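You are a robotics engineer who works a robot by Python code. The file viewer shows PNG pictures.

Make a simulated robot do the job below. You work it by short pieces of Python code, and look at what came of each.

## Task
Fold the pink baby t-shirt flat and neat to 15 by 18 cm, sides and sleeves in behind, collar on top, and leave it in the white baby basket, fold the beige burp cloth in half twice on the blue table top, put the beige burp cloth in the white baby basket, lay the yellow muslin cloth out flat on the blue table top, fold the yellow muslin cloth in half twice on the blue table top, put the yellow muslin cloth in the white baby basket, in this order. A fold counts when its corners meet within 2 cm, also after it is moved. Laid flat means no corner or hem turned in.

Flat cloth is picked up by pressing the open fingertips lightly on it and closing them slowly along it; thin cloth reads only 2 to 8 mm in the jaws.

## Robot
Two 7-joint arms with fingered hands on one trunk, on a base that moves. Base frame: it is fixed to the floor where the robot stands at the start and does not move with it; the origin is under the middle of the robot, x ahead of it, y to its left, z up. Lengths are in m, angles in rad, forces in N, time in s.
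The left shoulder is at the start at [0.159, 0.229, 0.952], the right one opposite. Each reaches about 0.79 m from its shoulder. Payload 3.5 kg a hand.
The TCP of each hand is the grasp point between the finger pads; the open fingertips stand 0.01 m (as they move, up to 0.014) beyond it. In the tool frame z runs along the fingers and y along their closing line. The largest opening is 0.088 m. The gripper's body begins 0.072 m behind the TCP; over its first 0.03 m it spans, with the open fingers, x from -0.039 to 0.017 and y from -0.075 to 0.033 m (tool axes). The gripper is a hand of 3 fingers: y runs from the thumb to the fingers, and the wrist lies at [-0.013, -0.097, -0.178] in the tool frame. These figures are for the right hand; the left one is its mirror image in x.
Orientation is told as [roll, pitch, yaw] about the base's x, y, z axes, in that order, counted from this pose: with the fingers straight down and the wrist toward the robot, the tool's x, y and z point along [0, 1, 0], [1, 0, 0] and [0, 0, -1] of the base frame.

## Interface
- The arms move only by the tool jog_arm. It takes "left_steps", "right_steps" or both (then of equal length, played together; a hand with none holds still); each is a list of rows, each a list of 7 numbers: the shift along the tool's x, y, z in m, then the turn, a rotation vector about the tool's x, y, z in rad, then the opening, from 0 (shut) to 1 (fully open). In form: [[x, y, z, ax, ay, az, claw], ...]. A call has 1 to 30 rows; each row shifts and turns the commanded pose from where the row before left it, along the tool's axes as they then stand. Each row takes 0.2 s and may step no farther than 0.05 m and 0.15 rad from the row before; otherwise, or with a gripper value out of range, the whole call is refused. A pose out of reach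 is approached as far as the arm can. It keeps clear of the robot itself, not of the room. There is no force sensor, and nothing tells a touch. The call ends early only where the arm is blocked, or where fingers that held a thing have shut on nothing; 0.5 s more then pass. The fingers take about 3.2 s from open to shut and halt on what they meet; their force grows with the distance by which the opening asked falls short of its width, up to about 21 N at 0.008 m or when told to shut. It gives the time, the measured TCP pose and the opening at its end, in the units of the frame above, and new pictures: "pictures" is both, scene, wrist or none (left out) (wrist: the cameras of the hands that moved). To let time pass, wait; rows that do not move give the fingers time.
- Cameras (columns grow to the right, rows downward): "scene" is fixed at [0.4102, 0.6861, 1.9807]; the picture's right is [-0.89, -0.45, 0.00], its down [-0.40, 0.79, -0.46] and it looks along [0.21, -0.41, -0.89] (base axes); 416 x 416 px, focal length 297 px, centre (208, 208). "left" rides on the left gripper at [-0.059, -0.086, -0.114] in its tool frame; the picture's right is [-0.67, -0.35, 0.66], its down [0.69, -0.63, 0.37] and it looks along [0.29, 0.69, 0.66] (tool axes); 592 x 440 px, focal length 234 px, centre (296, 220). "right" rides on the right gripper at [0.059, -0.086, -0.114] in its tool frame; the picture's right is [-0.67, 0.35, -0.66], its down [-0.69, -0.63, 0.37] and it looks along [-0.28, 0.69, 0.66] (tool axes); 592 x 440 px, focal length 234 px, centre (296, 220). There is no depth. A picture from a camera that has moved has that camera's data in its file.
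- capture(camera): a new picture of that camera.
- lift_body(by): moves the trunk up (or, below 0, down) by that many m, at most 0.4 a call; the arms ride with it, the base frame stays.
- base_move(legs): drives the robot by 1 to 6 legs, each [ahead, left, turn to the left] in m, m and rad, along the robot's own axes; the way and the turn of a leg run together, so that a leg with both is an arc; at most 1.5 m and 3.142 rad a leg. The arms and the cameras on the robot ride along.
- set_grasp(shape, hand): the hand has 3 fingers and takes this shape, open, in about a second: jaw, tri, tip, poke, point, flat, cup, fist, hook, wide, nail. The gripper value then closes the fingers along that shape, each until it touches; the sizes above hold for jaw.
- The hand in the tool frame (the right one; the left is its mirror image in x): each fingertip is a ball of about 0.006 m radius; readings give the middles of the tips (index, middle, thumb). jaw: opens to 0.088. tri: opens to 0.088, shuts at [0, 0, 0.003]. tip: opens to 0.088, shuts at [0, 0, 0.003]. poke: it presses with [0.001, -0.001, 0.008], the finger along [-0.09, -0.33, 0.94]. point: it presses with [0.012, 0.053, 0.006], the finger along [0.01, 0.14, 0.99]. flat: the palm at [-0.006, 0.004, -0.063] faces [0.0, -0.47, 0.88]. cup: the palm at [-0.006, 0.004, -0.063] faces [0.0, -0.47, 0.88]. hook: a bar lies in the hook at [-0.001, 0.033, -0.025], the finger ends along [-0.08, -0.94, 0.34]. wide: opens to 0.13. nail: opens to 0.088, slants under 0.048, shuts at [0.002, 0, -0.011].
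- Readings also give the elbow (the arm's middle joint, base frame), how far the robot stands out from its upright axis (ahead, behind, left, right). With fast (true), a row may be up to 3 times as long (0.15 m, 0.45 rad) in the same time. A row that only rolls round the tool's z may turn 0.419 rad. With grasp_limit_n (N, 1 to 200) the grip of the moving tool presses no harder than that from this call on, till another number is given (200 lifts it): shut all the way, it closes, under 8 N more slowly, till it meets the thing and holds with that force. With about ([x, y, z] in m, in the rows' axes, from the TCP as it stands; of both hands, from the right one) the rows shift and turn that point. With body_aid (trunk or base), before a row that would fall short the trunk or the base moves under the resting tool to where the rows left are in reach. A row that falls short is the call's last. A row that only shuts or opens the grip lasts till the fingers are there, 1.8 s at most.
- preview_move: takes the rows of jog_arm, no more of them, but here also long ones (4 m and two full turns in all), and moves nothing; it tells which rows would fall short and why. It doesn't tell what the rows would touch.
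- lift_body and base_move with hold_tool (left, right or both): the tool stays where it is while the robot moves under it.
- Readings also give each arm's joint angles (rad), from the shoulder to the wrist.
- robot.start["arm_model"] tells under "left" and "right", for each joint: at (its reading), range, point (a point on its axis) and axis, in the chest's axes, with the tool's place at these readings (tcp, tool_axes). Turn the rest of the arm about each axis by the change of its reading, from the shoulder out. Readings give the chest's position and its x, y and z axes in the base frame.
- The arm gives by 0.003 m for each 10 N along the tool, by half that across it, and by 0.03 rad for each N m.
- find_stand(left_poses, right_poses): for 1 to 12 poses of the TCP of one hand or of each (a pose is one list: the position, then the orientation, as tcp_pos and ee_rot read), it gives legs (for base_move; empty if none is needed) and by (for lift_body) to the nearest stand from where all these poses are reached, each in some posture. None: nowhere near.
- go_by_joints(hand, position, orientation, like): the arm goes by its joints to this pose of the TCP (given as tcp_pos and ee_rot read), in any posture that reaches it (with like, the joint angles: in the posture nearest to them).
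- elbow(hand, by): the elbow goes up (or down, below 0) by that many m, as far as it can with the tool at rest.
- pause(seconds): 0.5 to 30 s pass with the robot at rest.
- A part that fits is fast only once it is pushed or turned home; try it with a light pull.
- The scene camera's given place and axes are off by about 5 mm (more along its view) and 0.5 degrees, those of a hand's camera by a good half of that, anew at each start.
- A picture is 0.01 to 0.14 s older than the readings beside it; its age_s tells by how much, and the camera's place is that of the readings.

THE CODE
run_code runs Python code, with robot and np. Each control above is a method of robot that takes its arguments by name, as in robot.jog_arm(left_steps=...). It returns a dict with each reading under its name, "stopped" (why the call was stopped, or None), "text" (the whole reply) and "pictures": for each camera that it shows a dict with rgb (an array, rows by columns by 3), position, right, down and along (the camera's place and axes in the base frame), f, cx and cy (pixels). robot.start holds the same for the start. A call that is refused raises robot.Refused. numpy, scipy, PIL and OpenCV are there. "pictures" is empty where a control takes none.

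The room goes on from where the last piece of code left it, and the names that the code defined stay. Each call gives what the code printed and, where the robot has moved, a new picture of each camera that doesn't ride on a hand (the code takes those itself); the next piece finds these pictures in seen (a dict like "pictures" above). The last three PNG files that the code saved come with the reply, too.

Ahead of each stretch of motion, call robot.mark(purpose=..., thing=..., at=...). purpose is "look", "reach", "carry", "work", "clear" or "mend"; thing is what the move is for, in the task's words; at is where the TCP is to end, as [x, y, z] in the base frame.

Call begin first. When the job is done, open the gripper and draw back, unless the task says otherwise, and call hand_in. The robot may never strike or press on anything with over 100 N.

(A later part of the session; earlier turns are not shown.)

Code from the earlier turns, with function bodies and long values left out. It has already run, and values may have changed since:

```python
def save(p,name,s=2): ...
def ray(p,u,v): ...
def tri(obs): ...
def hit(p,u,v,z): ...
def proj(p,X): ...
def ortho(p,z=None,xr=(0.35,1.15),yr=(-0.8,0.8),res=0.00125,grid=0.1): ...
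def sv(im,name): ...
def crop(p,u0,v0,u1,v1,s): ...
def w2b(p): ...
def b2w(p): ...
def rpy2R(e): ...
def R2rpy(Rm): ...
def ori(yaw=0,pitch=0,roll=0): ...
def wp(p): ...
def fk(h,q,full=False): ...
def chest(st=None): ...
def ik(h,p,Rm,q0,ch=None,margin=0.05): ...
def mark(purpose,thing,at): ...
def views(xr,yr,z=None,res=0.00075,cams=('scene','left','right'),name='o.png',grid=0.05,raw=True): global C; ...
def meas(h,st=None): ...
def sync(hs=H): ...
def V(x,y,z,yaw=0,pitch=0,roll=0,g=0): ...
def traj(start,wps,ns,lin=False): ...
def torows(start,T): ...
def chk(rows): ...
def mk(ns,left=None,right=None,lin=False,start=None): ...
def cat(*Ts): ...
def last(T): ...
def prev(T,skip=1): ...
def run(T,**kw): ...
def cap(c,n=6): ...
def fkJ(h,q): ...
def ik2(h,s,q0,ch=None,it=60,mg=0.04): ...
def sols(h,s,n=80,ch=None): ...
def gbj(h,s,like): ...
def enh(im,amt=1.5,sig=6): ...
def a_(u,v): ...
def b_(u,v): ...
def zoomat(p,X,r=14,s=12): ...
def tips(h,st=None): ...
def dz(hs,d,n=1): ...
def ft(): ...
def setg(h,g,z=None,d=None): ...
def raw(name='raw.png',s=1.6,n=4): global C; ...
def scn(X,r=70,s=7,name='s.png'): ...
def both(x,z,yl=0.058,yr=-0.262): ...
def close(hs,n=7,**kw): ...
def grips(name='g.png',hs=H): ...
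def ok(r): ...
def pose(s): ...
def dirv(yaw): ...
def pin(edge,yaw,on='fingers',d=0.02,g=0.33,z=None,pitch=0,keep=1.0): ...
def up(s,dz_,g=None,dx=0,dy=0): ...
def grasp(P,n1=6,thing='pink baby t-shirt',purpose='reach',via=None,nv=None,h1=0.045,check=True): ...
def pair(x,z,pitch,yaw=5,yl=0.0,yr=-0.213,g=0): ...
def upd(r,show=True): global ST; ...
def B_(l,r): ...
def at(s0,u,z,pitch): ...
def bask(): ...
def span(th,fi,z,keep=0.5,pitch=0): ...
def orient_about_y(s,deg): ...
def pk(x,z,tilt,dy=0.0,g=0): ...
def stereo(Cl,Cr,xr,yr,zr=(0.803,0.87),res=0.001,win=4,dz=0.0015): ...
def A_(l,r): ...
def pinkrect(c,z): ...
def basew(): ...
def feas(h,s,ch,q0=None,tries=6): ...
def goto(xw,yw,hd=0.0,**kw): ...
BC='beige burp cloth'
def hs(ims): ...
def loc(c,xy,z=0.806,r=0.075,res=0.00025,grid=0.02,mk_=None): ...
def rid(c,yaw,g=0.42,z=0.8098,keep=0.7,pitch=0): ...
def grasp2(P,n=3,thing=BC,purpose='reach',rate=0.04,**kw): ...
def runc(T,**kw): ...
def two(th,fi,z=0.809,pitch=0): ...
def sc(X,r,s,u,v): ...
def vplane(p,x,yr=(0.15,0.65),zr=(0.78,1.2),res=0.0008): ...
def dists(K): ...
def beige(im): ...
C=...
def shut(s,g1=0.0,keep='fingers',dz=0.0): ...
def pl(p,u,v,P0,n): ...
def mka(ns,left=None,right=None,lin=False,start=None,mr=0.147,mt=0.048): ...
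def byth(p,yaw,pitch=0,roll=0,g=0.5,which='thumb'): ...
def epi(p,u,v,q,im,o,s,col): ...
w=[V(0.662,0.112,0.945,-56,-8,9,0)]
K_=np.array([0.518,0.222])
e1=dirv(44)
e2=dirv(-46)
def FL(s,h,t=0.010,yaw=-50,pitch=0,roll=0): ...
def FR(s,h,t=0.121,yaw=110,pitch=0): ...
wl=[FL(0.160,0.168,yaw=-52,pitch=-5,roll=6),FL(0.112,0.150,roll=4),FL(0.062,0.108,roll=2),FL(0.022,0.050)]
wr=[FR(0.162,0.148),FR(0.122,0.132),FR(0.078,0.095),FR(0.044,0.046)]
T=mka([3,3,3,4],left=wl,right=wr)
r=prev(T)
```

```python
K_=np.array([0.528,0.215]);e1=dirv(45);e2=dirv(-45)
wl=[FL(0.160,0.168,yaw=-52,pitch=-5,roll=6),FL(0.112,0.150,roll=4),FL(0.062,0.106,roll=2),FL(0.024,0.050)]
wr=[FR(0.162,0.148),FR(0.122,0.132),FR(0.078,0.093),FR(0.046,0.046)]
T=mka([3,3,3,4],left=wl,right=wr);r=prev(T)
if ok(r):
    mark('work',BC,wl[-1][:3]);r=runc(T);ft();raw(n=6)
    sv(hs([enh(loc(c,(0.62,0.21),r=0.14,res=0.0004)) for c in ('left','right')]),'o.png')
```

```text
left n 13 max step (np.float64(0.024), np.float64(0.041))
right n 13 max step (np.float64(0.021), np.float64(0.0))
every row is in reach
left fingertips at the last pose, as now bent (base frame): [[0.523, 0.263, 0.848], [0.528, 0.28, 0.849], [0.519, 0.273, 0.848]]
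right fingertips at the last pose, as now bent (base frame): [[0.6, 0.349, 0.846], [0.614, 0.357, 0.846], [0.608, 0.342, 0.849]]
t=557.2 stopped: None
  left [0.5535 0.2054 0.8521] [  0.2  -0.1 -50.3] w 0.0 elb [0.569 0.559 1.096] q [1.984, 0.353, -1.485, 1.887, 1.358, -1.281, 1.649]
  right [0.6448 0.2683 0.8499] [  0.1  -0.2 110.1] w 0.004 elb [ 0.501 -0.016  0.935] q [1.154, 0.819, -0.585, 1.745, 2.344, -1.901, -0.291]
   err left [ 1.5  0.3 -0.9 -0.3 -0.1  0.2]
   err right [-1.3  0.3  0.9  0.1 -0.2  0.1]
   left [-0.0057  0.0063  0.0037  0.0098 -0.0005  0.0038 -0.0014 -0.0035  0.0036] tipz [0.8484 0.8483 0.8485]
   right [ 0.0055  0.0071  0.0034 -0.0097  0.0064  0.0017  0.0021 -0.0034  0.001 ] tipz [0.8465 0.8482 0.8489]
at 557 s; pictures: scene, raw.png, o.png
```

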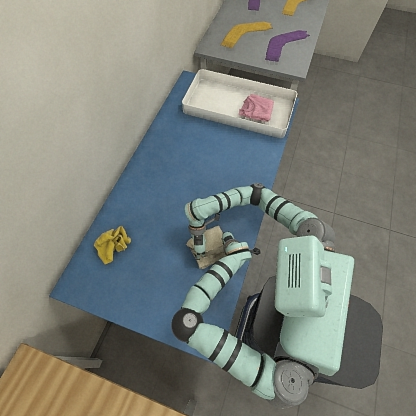

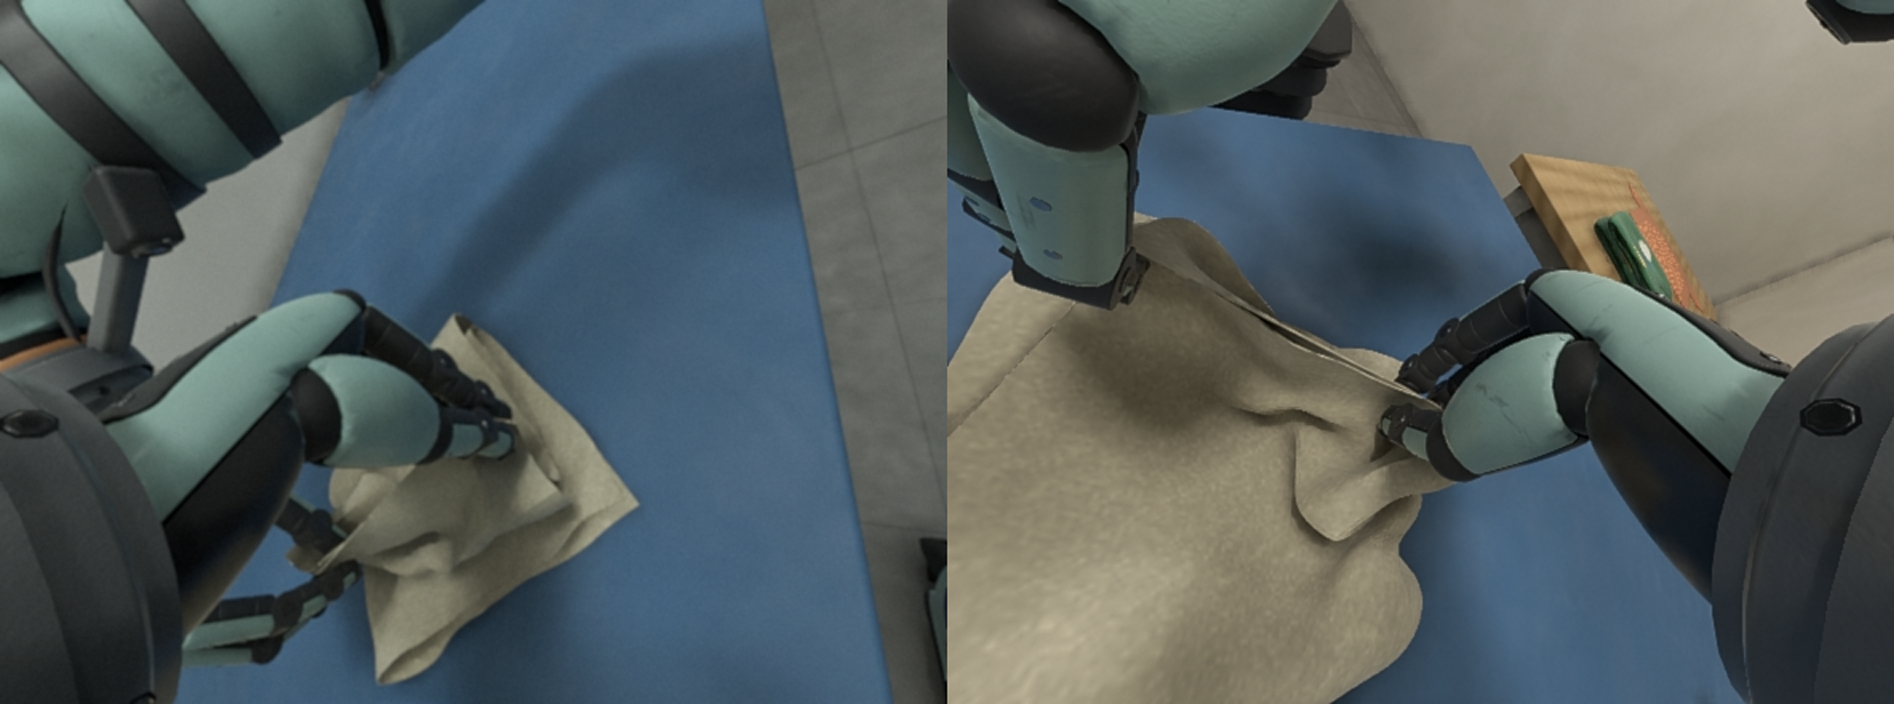

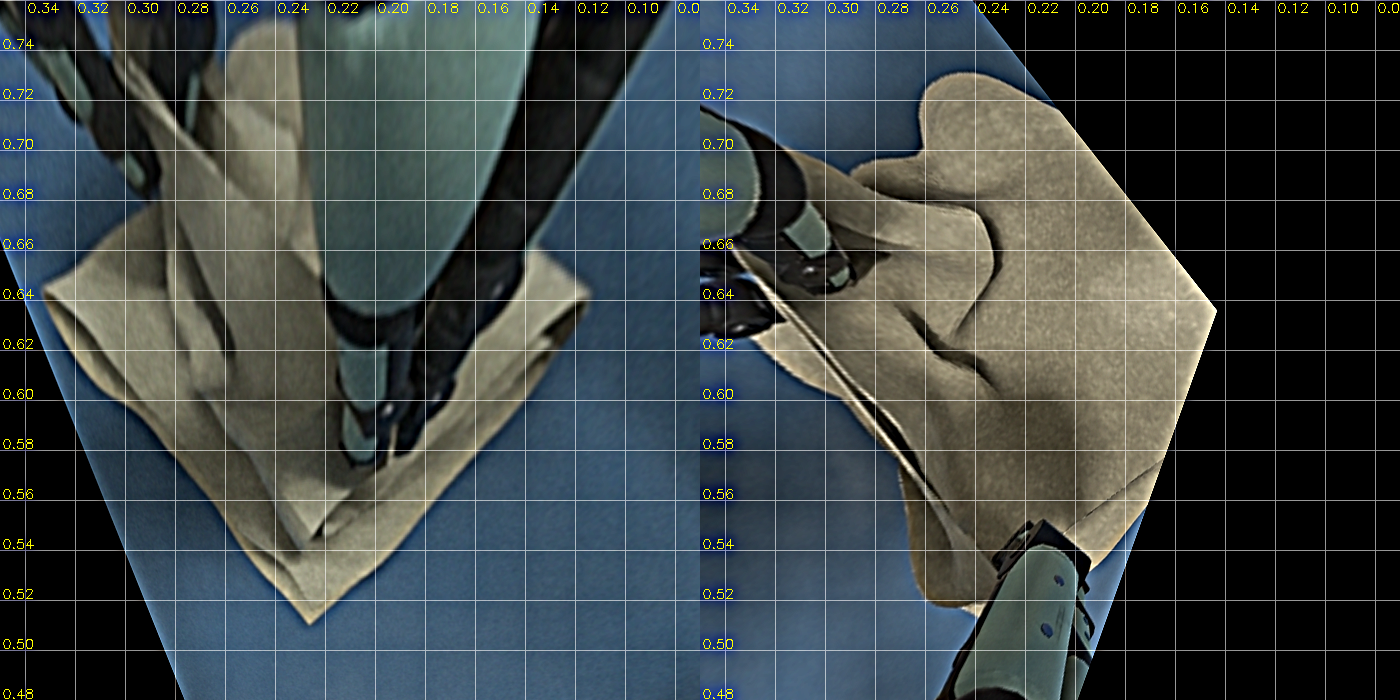

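```python
raw(n=10)
sv(enh(crop(C['left'],230,180,420,400,6),1.2,12),'c.png')
print(C['left']['position'])
```

```text
[0.4533 0.2328 0.9661]
at 557 s; pictures: raw.png, c.png
```

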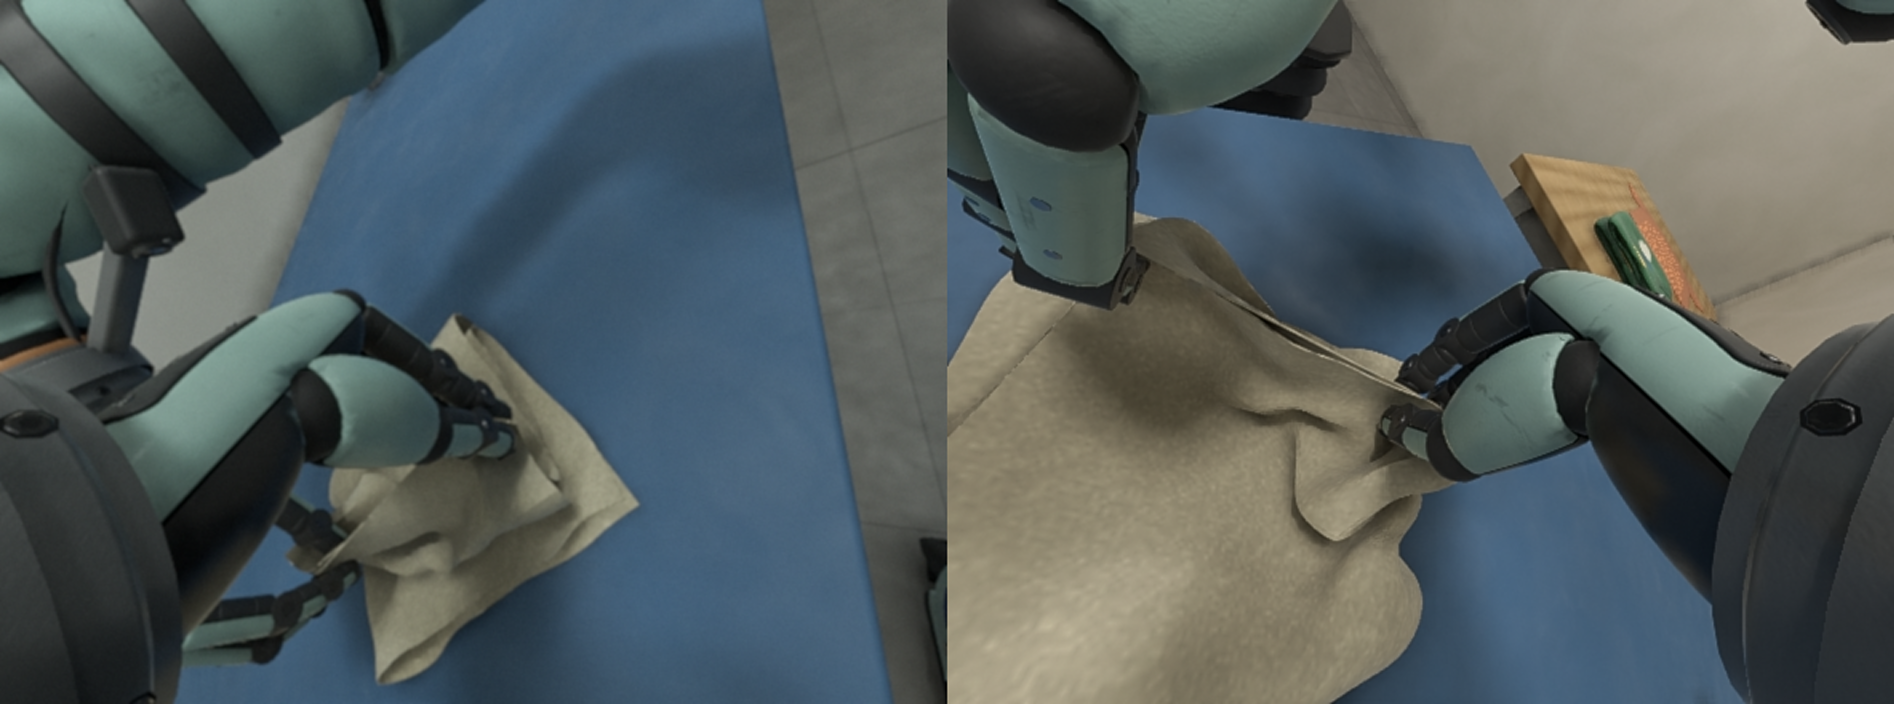

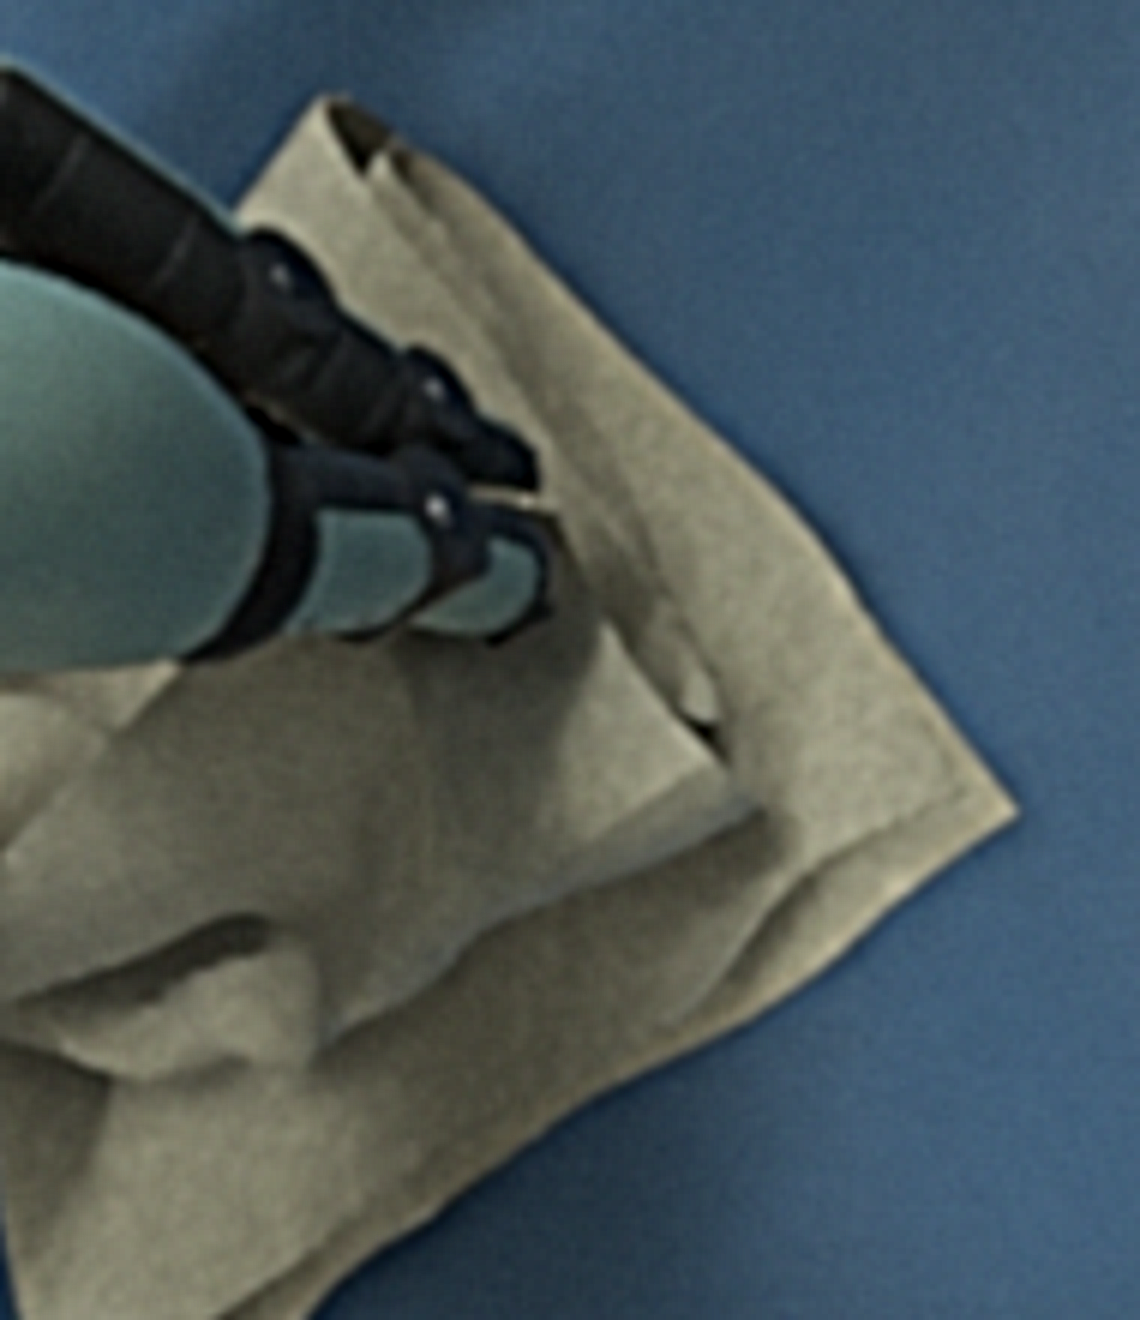

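```python
K_=np.array([0.511,0.226]);e1=dirv(45);e2=dirv(-45)
wl=[FL(0.085,0.115,roll=2),FL(0.140,0.160,roll=4),FL(0.188,0.162,yaw=-52,pitch=-5,roll=6)]
wr=[FR(0.100,0.100),FR(0.148,0.138),FR(0.188,0.139)]
T=mka([3,3,3],left=wl,right=wr);r=prev(T)
if ok(r):
    mark('mend',BC,wl[-1][:3]);r=runc(T);ft();raw(n=6)
    sv(hs([enh(loc(c,(0.63,0.21),r=0.15,res=0.0005)) for c in ('scene','right','left')]),'o.png')
```

```text
left n 9 max step (np.float64(0.032), np.float64(0.047))
right n 9 max step (np.float64(0.026), np.float64(0.0))
every row is in reach
left fingertips at the last pose, as now bent (base frame): [[0.635, 0.17, 0.96], [0.641, 0.187, 0.961], [0.631, 0.181, 0.959]]
right fingertips at the last pose, as now bent (base frame): [[0.694, 0.27, 0.939], [0.709, 0.277, 0.94], [0.702, 0.263, 0.942]]
t=559.5 stopped: None
  left [0.653  0.1019 0.963 ] [  6.   -4.6 -52. ] w 0.0 elb [0.535 0.472 1.125] q [2.145, 0.086, -1.293, 1.154, 1.593, -1.262, 1.08]
  right [0.7289 0.1787 0.943 ] [  0.1  -0.2 110.1] w 0.004 elb [ 0.525 -0.017  1.022] q [1.449, 0.925, -0.623, 1.262, 2.724, -2.236, -0.393]
   err left [ 2.   1.8 -2.  -0.   0.4  0. ]
   err right [-0.6  0.1  1.   0.1 -0.2  0.1]
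   left [-0.0057  0.0063  0.0037  0.0098 -0.0005  0.0038 -0.0014 -0.0035  0.0036] tipz [0.9592 0.9602 0.959 ]
   right [ 0.0055  0.0071  0.0034 -0.0097  0.0064  0.0017  0.0021 -0.0034  0.001 ] tipz [0.9396 0.9413 0.942 ]
at 560 s; pictures: scene, raw.png, o.png
```

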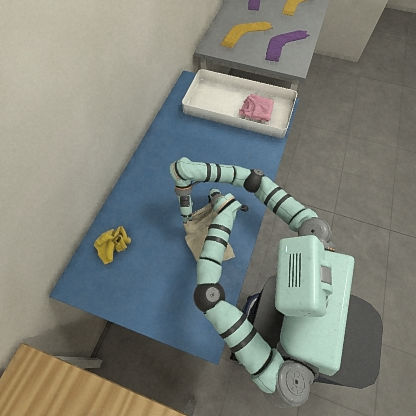

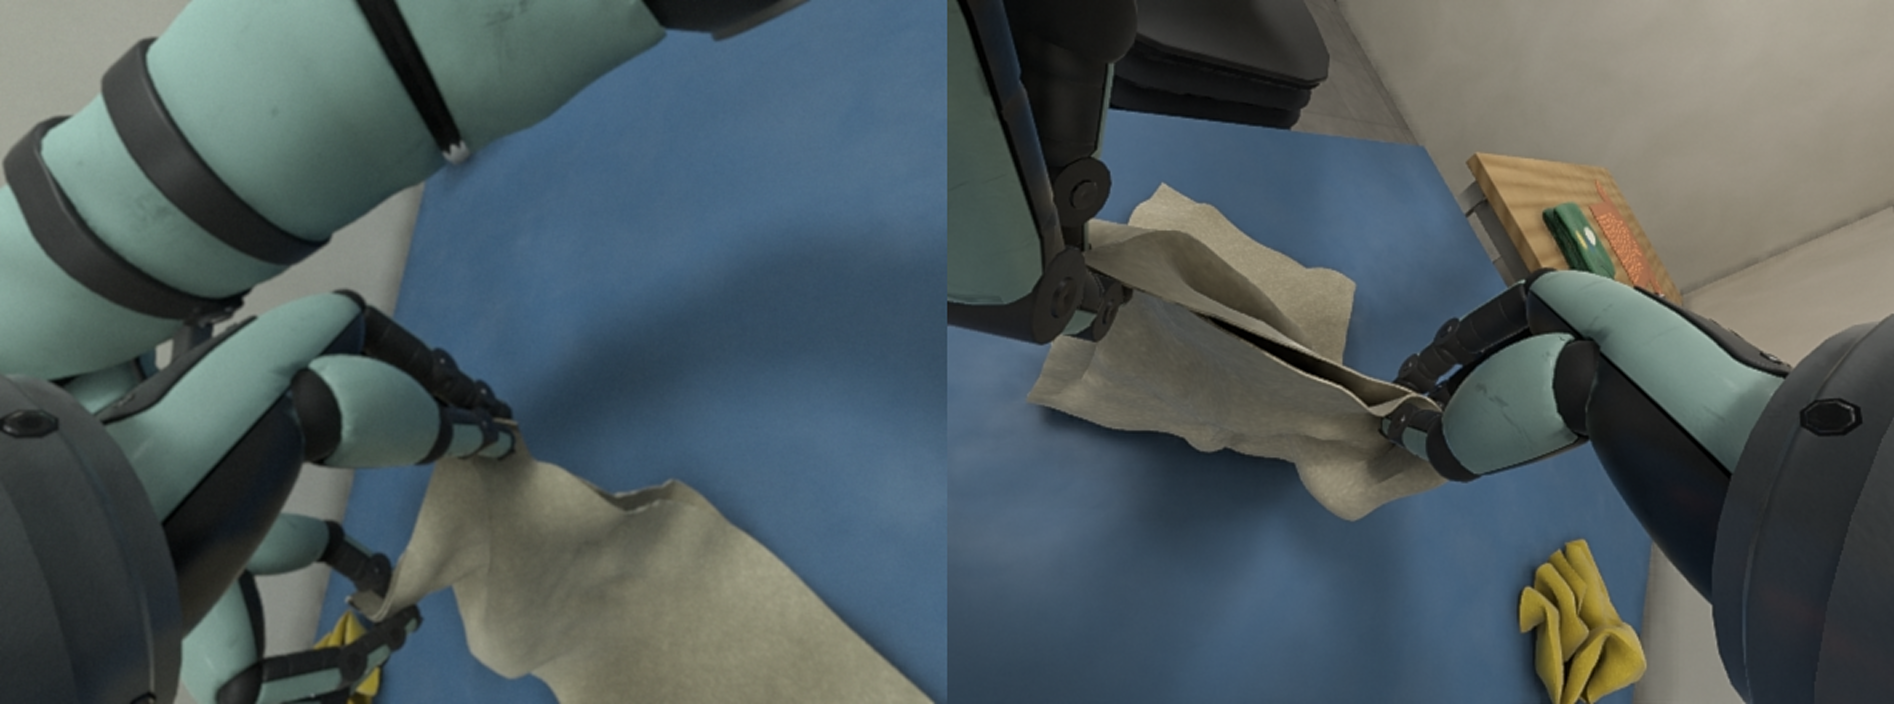

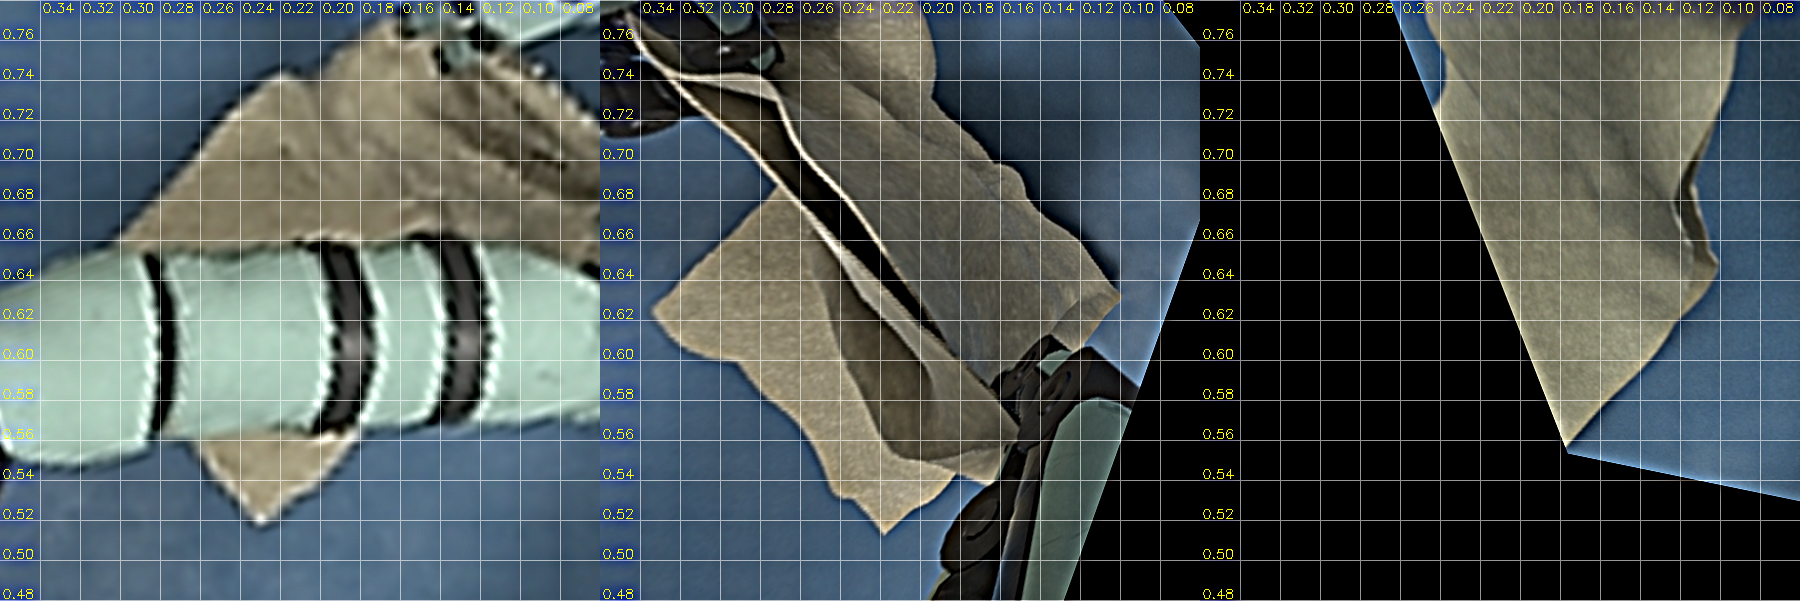

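```python
K_=np.array([0.513,0.224])
wl=[FL(0.118,0.106,roll=3),FL(0.040,0.040)]
wr=[FR(0.127,0.092),FR(0.060,0.037)]
T=mka([5,5],left=wl,right=wr);r=prev(T)
if ok(r):
    mark('work',BC,wl[-1][:3]);r=runc(T);ft();raw(n=8)
    sv(hs([enh(loc(c,(0.62,0.21),r=0.14,res=0.0004)) for c in ('left','right')]),'o.png')
    sv(enh(crop(C['left'],230,180,420,400,5),1.2,12),'c.png')
```

```text
left n 10 max step (np.float64(0.027), np.float64(0.031))
right n 10 max step (np.float64(0.023), np.float64(0.0))
every row is in reach
left fingertips at the last pose, as now bent (base frame): [[0.52, 0.26, 0.838], [0.526, 0.276, 0.838], [0.516, 0.27, 0.838]]
right fingertips at the last pose, as now bent (base frame): [[0.596, 0.347, 0.837], [0.61, 0.354, 0.838], [0.604, 0.34, 0.84]]
t=562.1 stopped: None
  left [0.5497 0.2038 0.8421] [  0.2   0.  -49.8] w 0.0 elb [0.57  0.557 1.082] q [1.941, 0.332, -1.477, 1.885, 1.33, -1.318, 1.67]
  right [0.6406 0.2675 0.8401] [  0.1  -0.3 110.1] w 0.004 elb [ 0.496 -0.016  0.926] q [1.119, 0.806, -0.571, 1.761, 2.32, -1.902, -0.293]
   err left [ 1.3  1.  -0.9  0.2  0.   0.2]
   err right [-0.4  0.4  0.1  0.1 -0.3  0.1]
   left [-0.0056  0.0054  0.0047  0.0098 -0.0005  0.0038 -0.0014 -0.0035  0.0036] tipz [0.8374 0.8383 0.8385]
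   right [ 0.0055  0.0071  0.0034 -0.0097  0.0064  0.0017  0.0021 -0.0034  0.001 ] tipz [0.8367 0.8384 0.8391]
at 562 s; pictures: scene, raw.png, o.png, c.png
```

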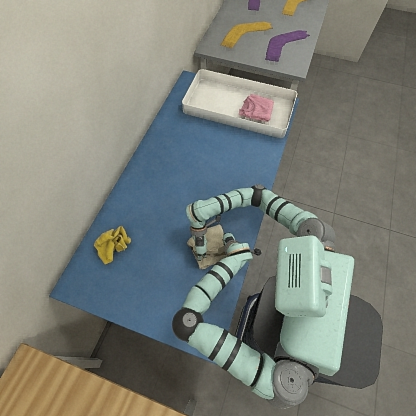

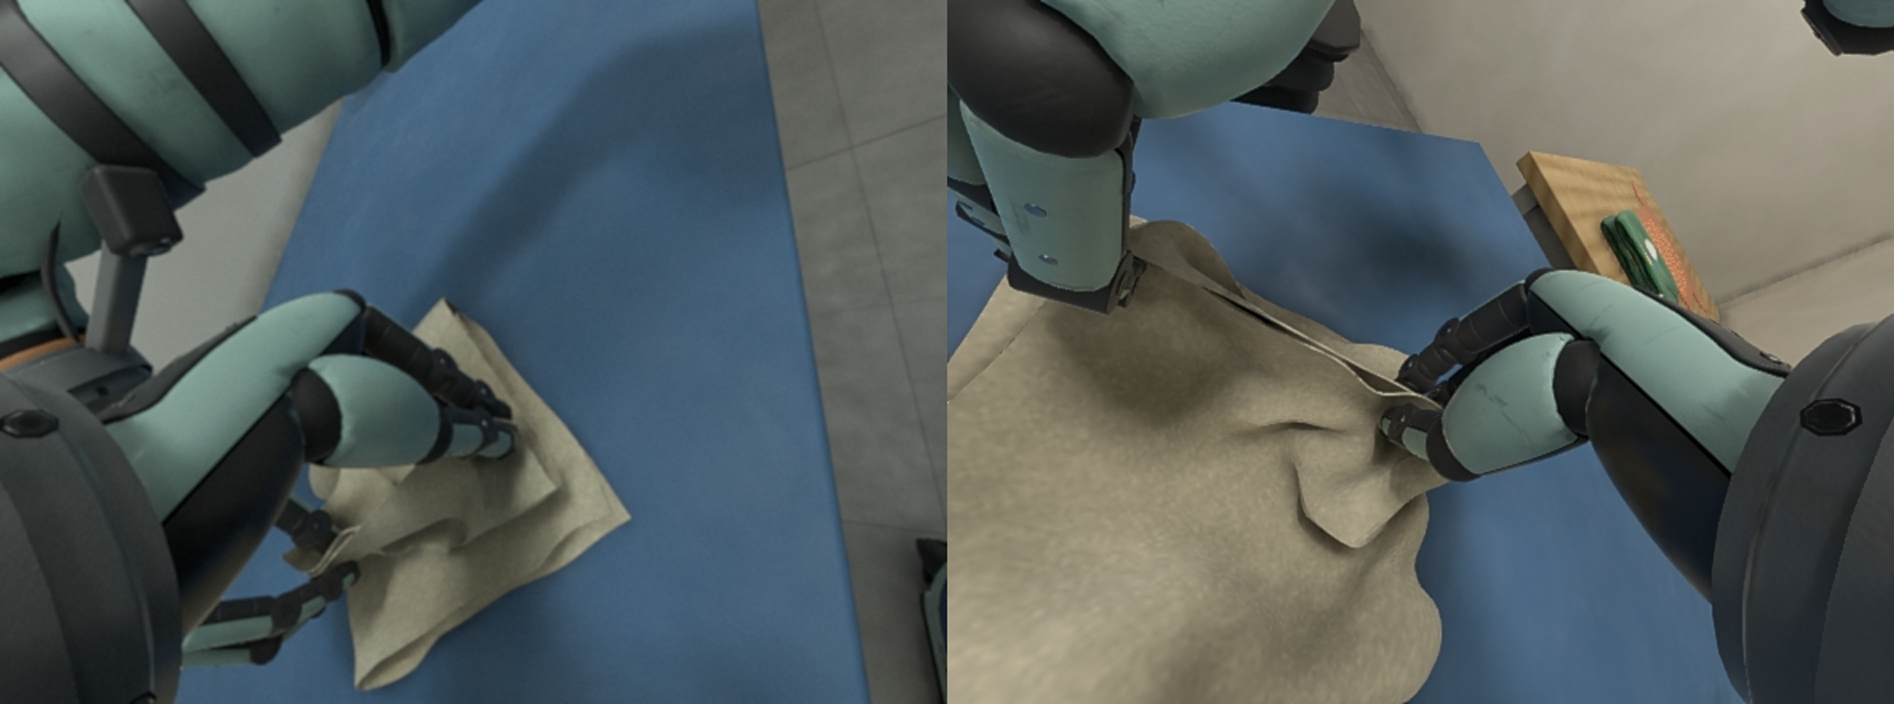

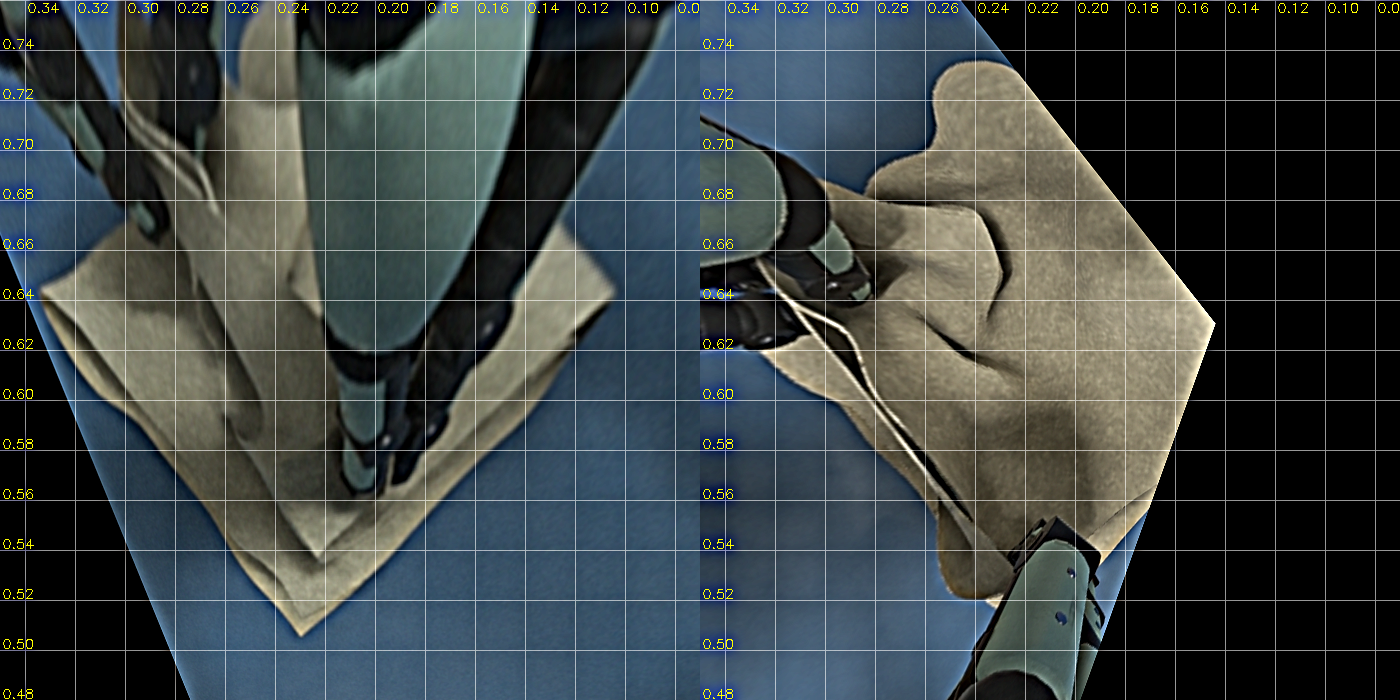

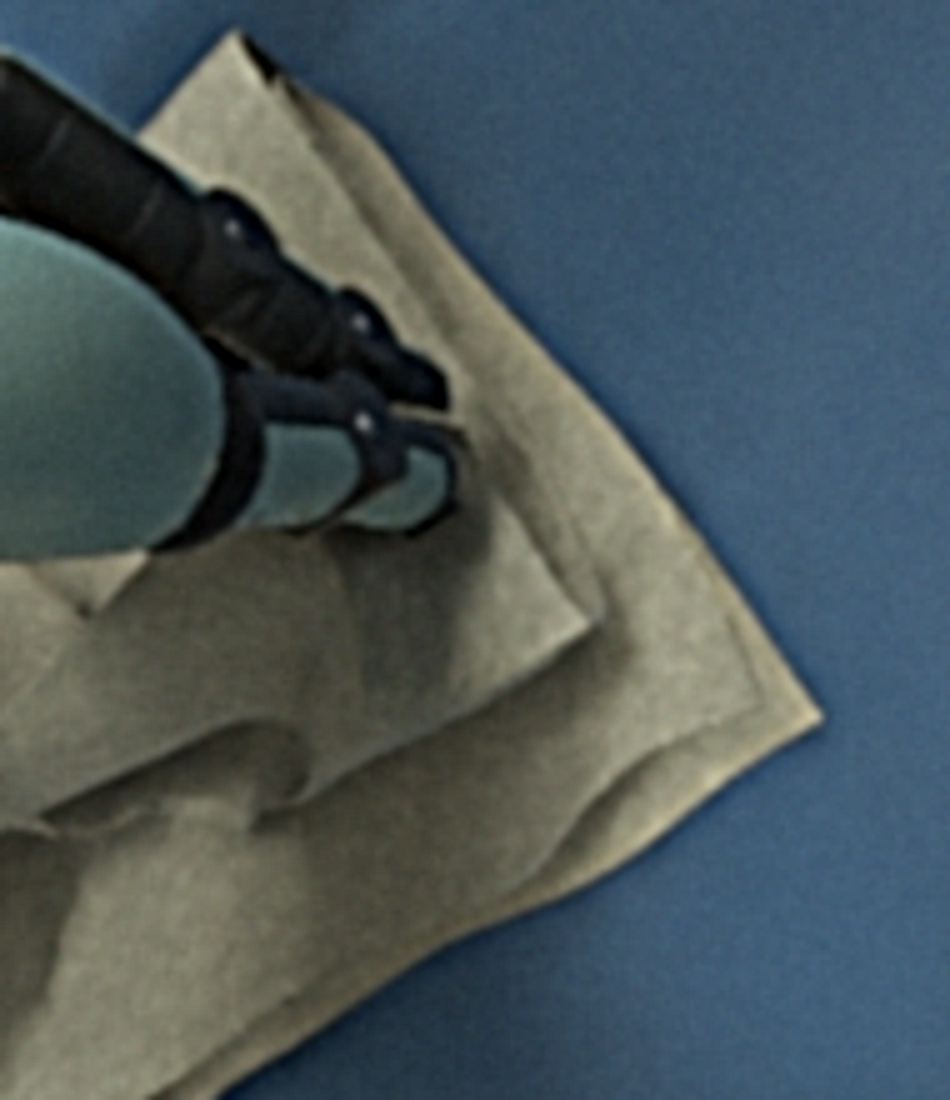

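```python
K_=np.array([0.506,0.230]);e1=dirv(44);e2=dirv(-46)
wl=[FL(0.022,0.038,t=0.012),FL(0.002,0.028,t=0.012)]
wr=[FR(0.042,0.037,t=0.125),FR(0.022,0.028,t=0.126)]
T=mka([3,3],left=wl,right=wr);r=prev(T)
if ok(r):
    mark('work',BC,wl[-1][:3]);r=runc(T);ft();raw(n=8)
    sv(hs([enh(loc(c,(0.60,0.22),r=0.14,res=0.0004)) for c in ('left','right')]),'o.png')
    sv(enh(crop(C['left'],230,150,420,370,5),1.2,12),'c.png')
```

```text
left n 6 max step (np.float64(0.011), np.float64(0.0))
right n 6 max step (np.float64(0.01), np.float64(0.0))
every row is in reach
left fingertips at the last pose, as now bent (base frame): [[0.483, 0.29, 0.825], [0.489, 0.306, 0.826], [0.48, 0.3, 0.826]]
right fingertips at the last pose, as now bent (base frame): [[0.563, 0.378, 0.828], [0.577, 0.385, 0.829], [0.571, 0.371, 0.831]]
t=563.7 stopped: None
  left [0.5181 0.2379 0.8298] [  0.2   0.  -49.8] w 0.0 elb [0.573 0.576 1.079] q [1.92, 0.391, -1.513, 2.077, 1.269, -1.389, 1.829]
  right [0.6106 0.3016 0.8316] [  0.1  -0.2 110.1] w 0.004 elb [ 0.496 -0.005  0.913] q [1.103, 0.759, -0.614, 1.871, 2.224, -1.834, -0.206]
   err left [ 2.1  1.  -1.2  0.2  0.   0.2]
   err right [-1.3 -0.1  0.6  0.1 -0.2  0.1]
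   left [-0.0056  0.0054  0.0047  0.0098 -0.0005  0.0038 -0.0014 -0.0035  0.0036] tipz [0.8251 0.826  0.8262]
   right [ 0.0055  0.0071  0.0034 -0.0097  0.0064  0.0017  0.0021 -0.0034  0.001 ] tipz [0.8282 0.8299 0.8306]
at 564 s; pictures: scene, raw.png, o.png, c.png
```

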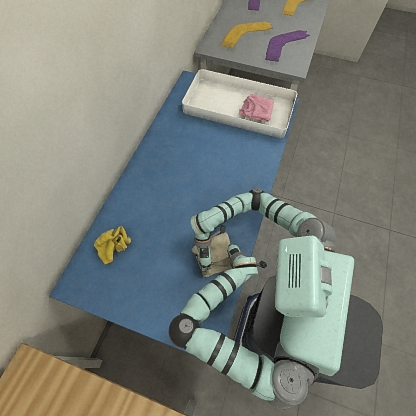

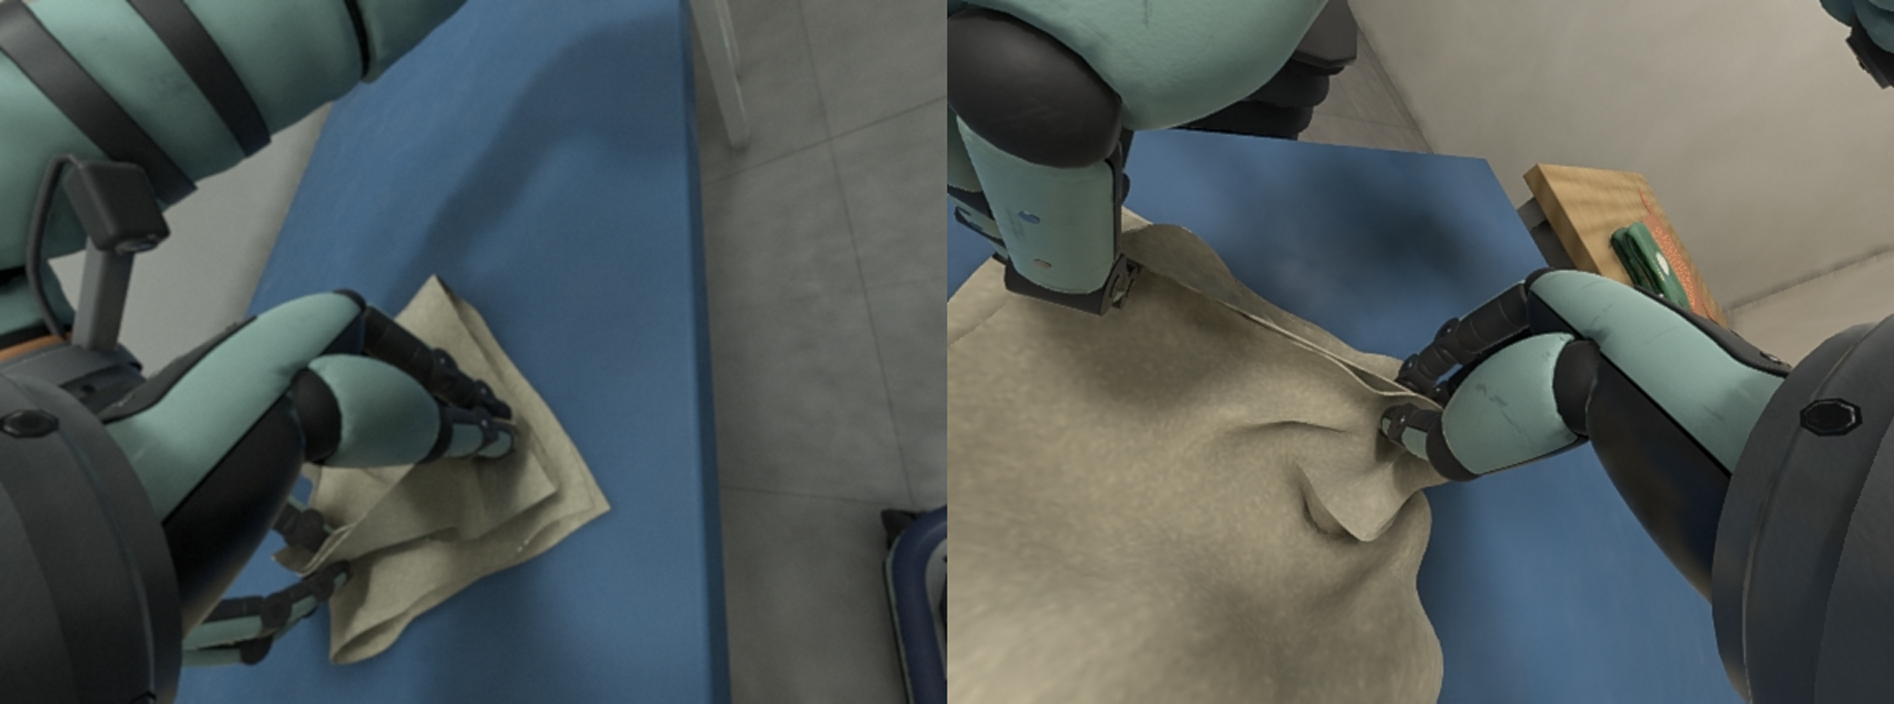

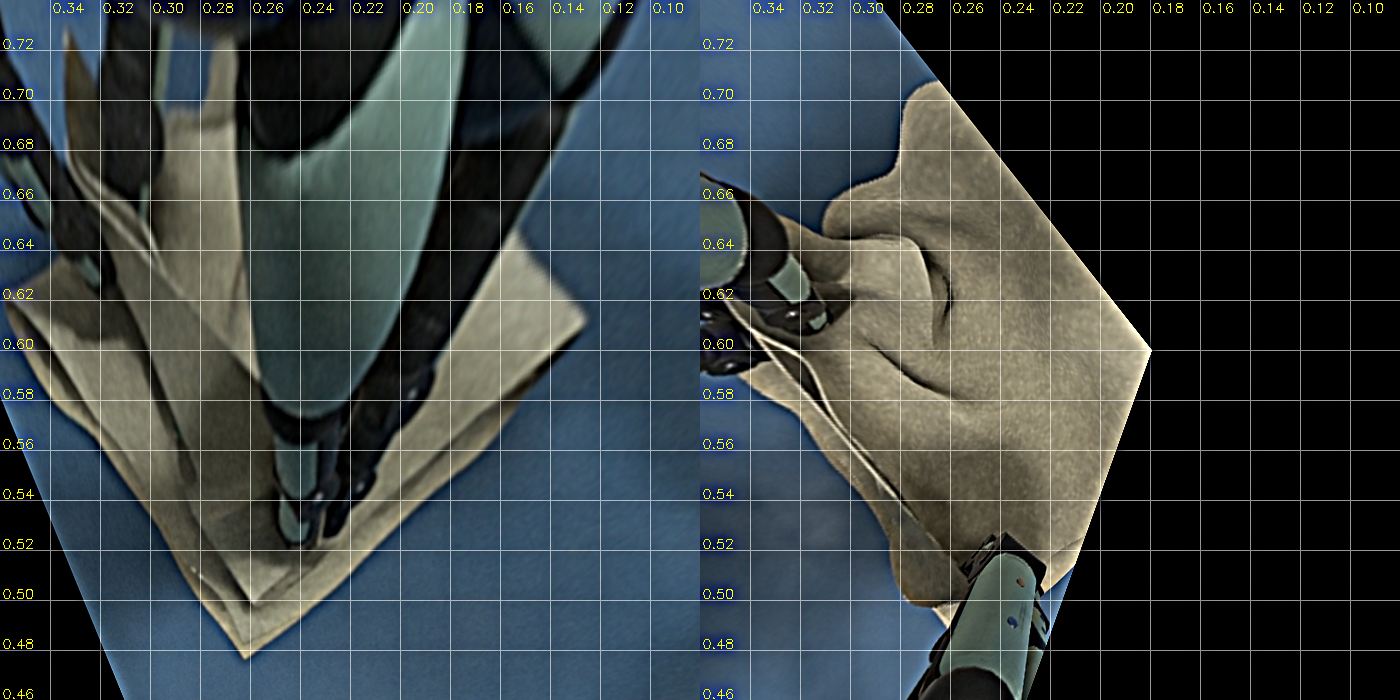

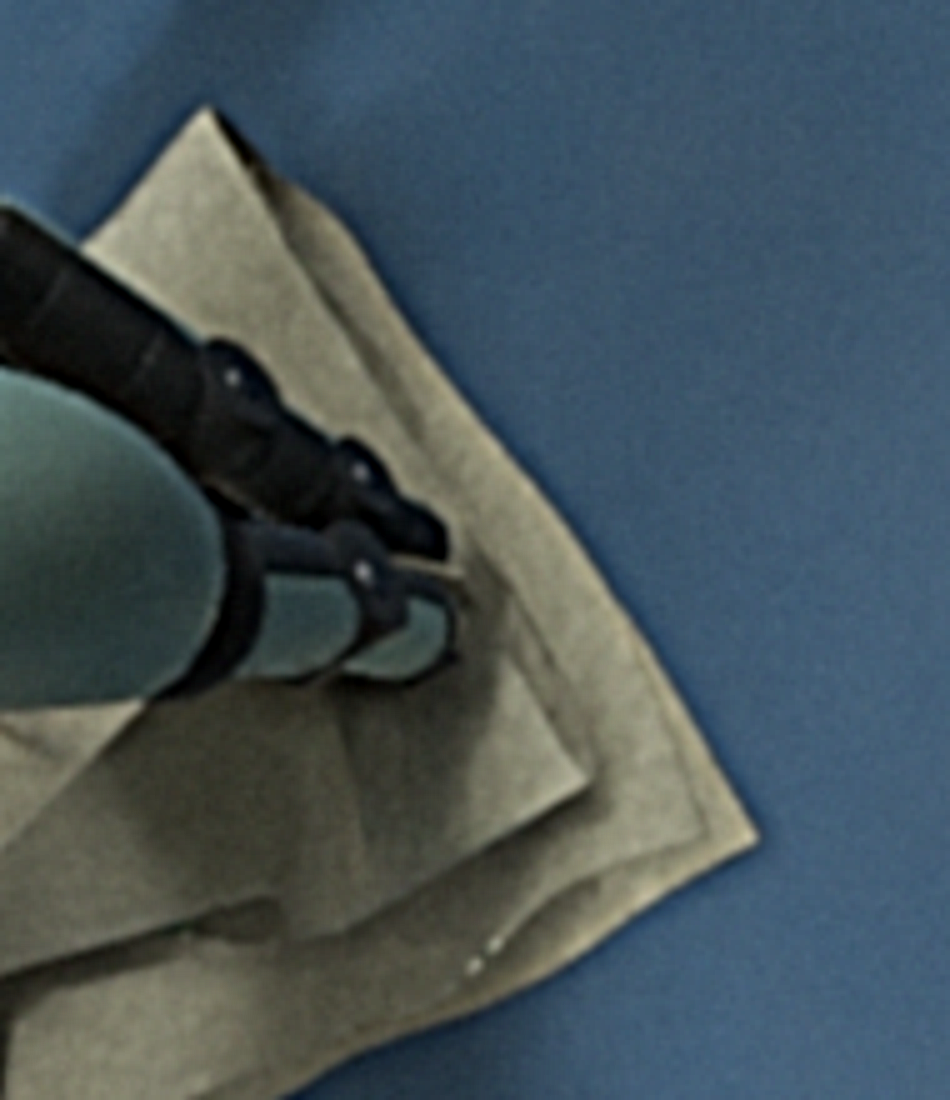

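```python
K_=np.array([0.477,0.262]);e1=dirv(43);e2=dirv(-47)
wl=[FL(0.070,0.095,t=0.012,roll=2),FL(0.150,0.158,t=0.018,roll=4),FL(0.230,0.150,t=0.026,yaw=-52,pitch=-8,roll=6),FL(0.280,0.140,t=0.032,yaw=-52,pitch=-10,roll=6)]
wr=[FR(0.085,0.082,t=0.125),FR(0.158,0.136,t=0.131),FR(0.232,0.127,t=0.139),FR(0.280,0.117,t=0.145)]
T=mka([3,3,3,3],left=wl,right=wr);r=prev(T)
if ok(r):
    mark('mend',BC,wl[-1][:3]);r=runc(T);ft();raw(n=6)
    sv(hs([enh(loc(c,(0.63,0.21),r=0.16,res=0.0005)) for c in ('scene','right','left')]),'o.png')
```

```text
left n 12 max step (np.float64(0.039), np.float64(0.067))
right n 12 max step (np.float64(0.035), np.float64(0.0))
left hand would fall short: row 11, 12 (row 11: the arm would meet the robot's body; short by 0.004 m and 0.0 rad; no clear posture reaches the last pose from here; it does with the base 0.1 m ahead and 0.0 to the left and the trunk moved by 0.15; with body_aid the robot looks for a place from which the rows are in reach)
left fingertips at the last pose, as now bent (base frame): [[0.677, 0.154, 0.937], [0.683, 0.17, 0.939], [0.674, 0.165, 0.937]]
right fingertips at the last pose, as now bent (base frame): [[0.741, 0.254, 0.917], [0.756, 0.26, 0.918], [0.749, 0.247, 0.92]]
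at 564 s; pictures: scene
```

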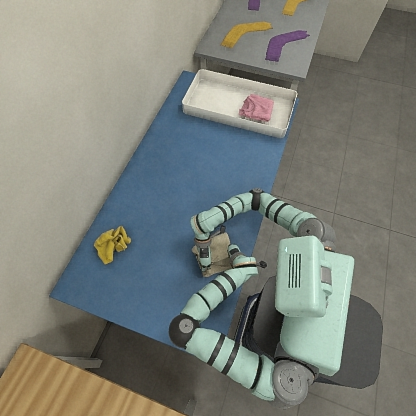

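```python
wl=[FL(0.070,0.095,t=0.012,roll=2),FL(0.150,0.158,t=0.024,roll=4),FL(0.220,0.150,t=0.042,yaw=-56,pitch=-8,roll=6),FL(0.262,0.140,t=0.056,yaw=-60,pitch=-10,roll=6)]
wr=[FR(0.085,0.082,t=0.125),FR(0.158,0.136,t=0.137),FR(0.222,0.127,t=0.155),FR(0.262,0.117,t=0.169)]
T=mka([3,3,3,3],left=wl,right=wr);r=prev(T)
if ok(r):
    mark('mend',BC,wl[-1][:3]);r=runc(T);ft();raw(n=6)
    sv(hs([enh(loc(c,(0.63,0.23),r=0.16,res=0.0005)) for c in ('scene','right','left')]),'o.png')
```

```text
left n 12 max step (np.float64(0.04), np.float64(0.078))
right n 12 max step (np.float64(0.036), np.float64(0.0))
every row is in reach
left fingertips at the last pose, as now bent (base frame): [[0.678, 0.184, 0.937], [0.686, 0.199, 0.939], [0.676, 0.195, 0.937]]
right fingertips at the last pose, as now bent (base frame): [[0.743, 0.284, 0.917], [0.758, 0.29, 0.918], [0.751, 0.277, 0.92]]
t=566.5 stopped: None
  left [0.6992 0.11   0.9404] [  6.   -9.8 -59.5] w 0.0 elb [0.552 0.494 1.087] q [1.998, 0.127, -1.246, 1.115, 1.477, -1.065, 0.778]
  right [0.7784 0.1855 0.9207] [  0.2  -0.2 110.2] w 0.004 elb [0.55  0.032 1.026] q [1.546, 0.764, -0.648, 0.909, 2.642, -2.306, -0.541]
   err left [ 2.5  1.4 -2.6  0.5  0.2  0. ]
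   err right [-0.8 -0.2  0.7  0.2 -0.2  0.2]
   left [-0.0056  0.0054  0.0047  0.0098 -0.0005  0.0038 -0.0014 -0.0035  0.0036] tipz [0.9361 0.9376 0.9361]
   right [ 0.0055  0.0071  0.0034 -0.0097  0.0064  0.0017  0.0021 -0.0034  0.001 ] tipz [0.9173 0.919  0.9197]
at 567 s; pictures: scene, raw.png, o.png
```

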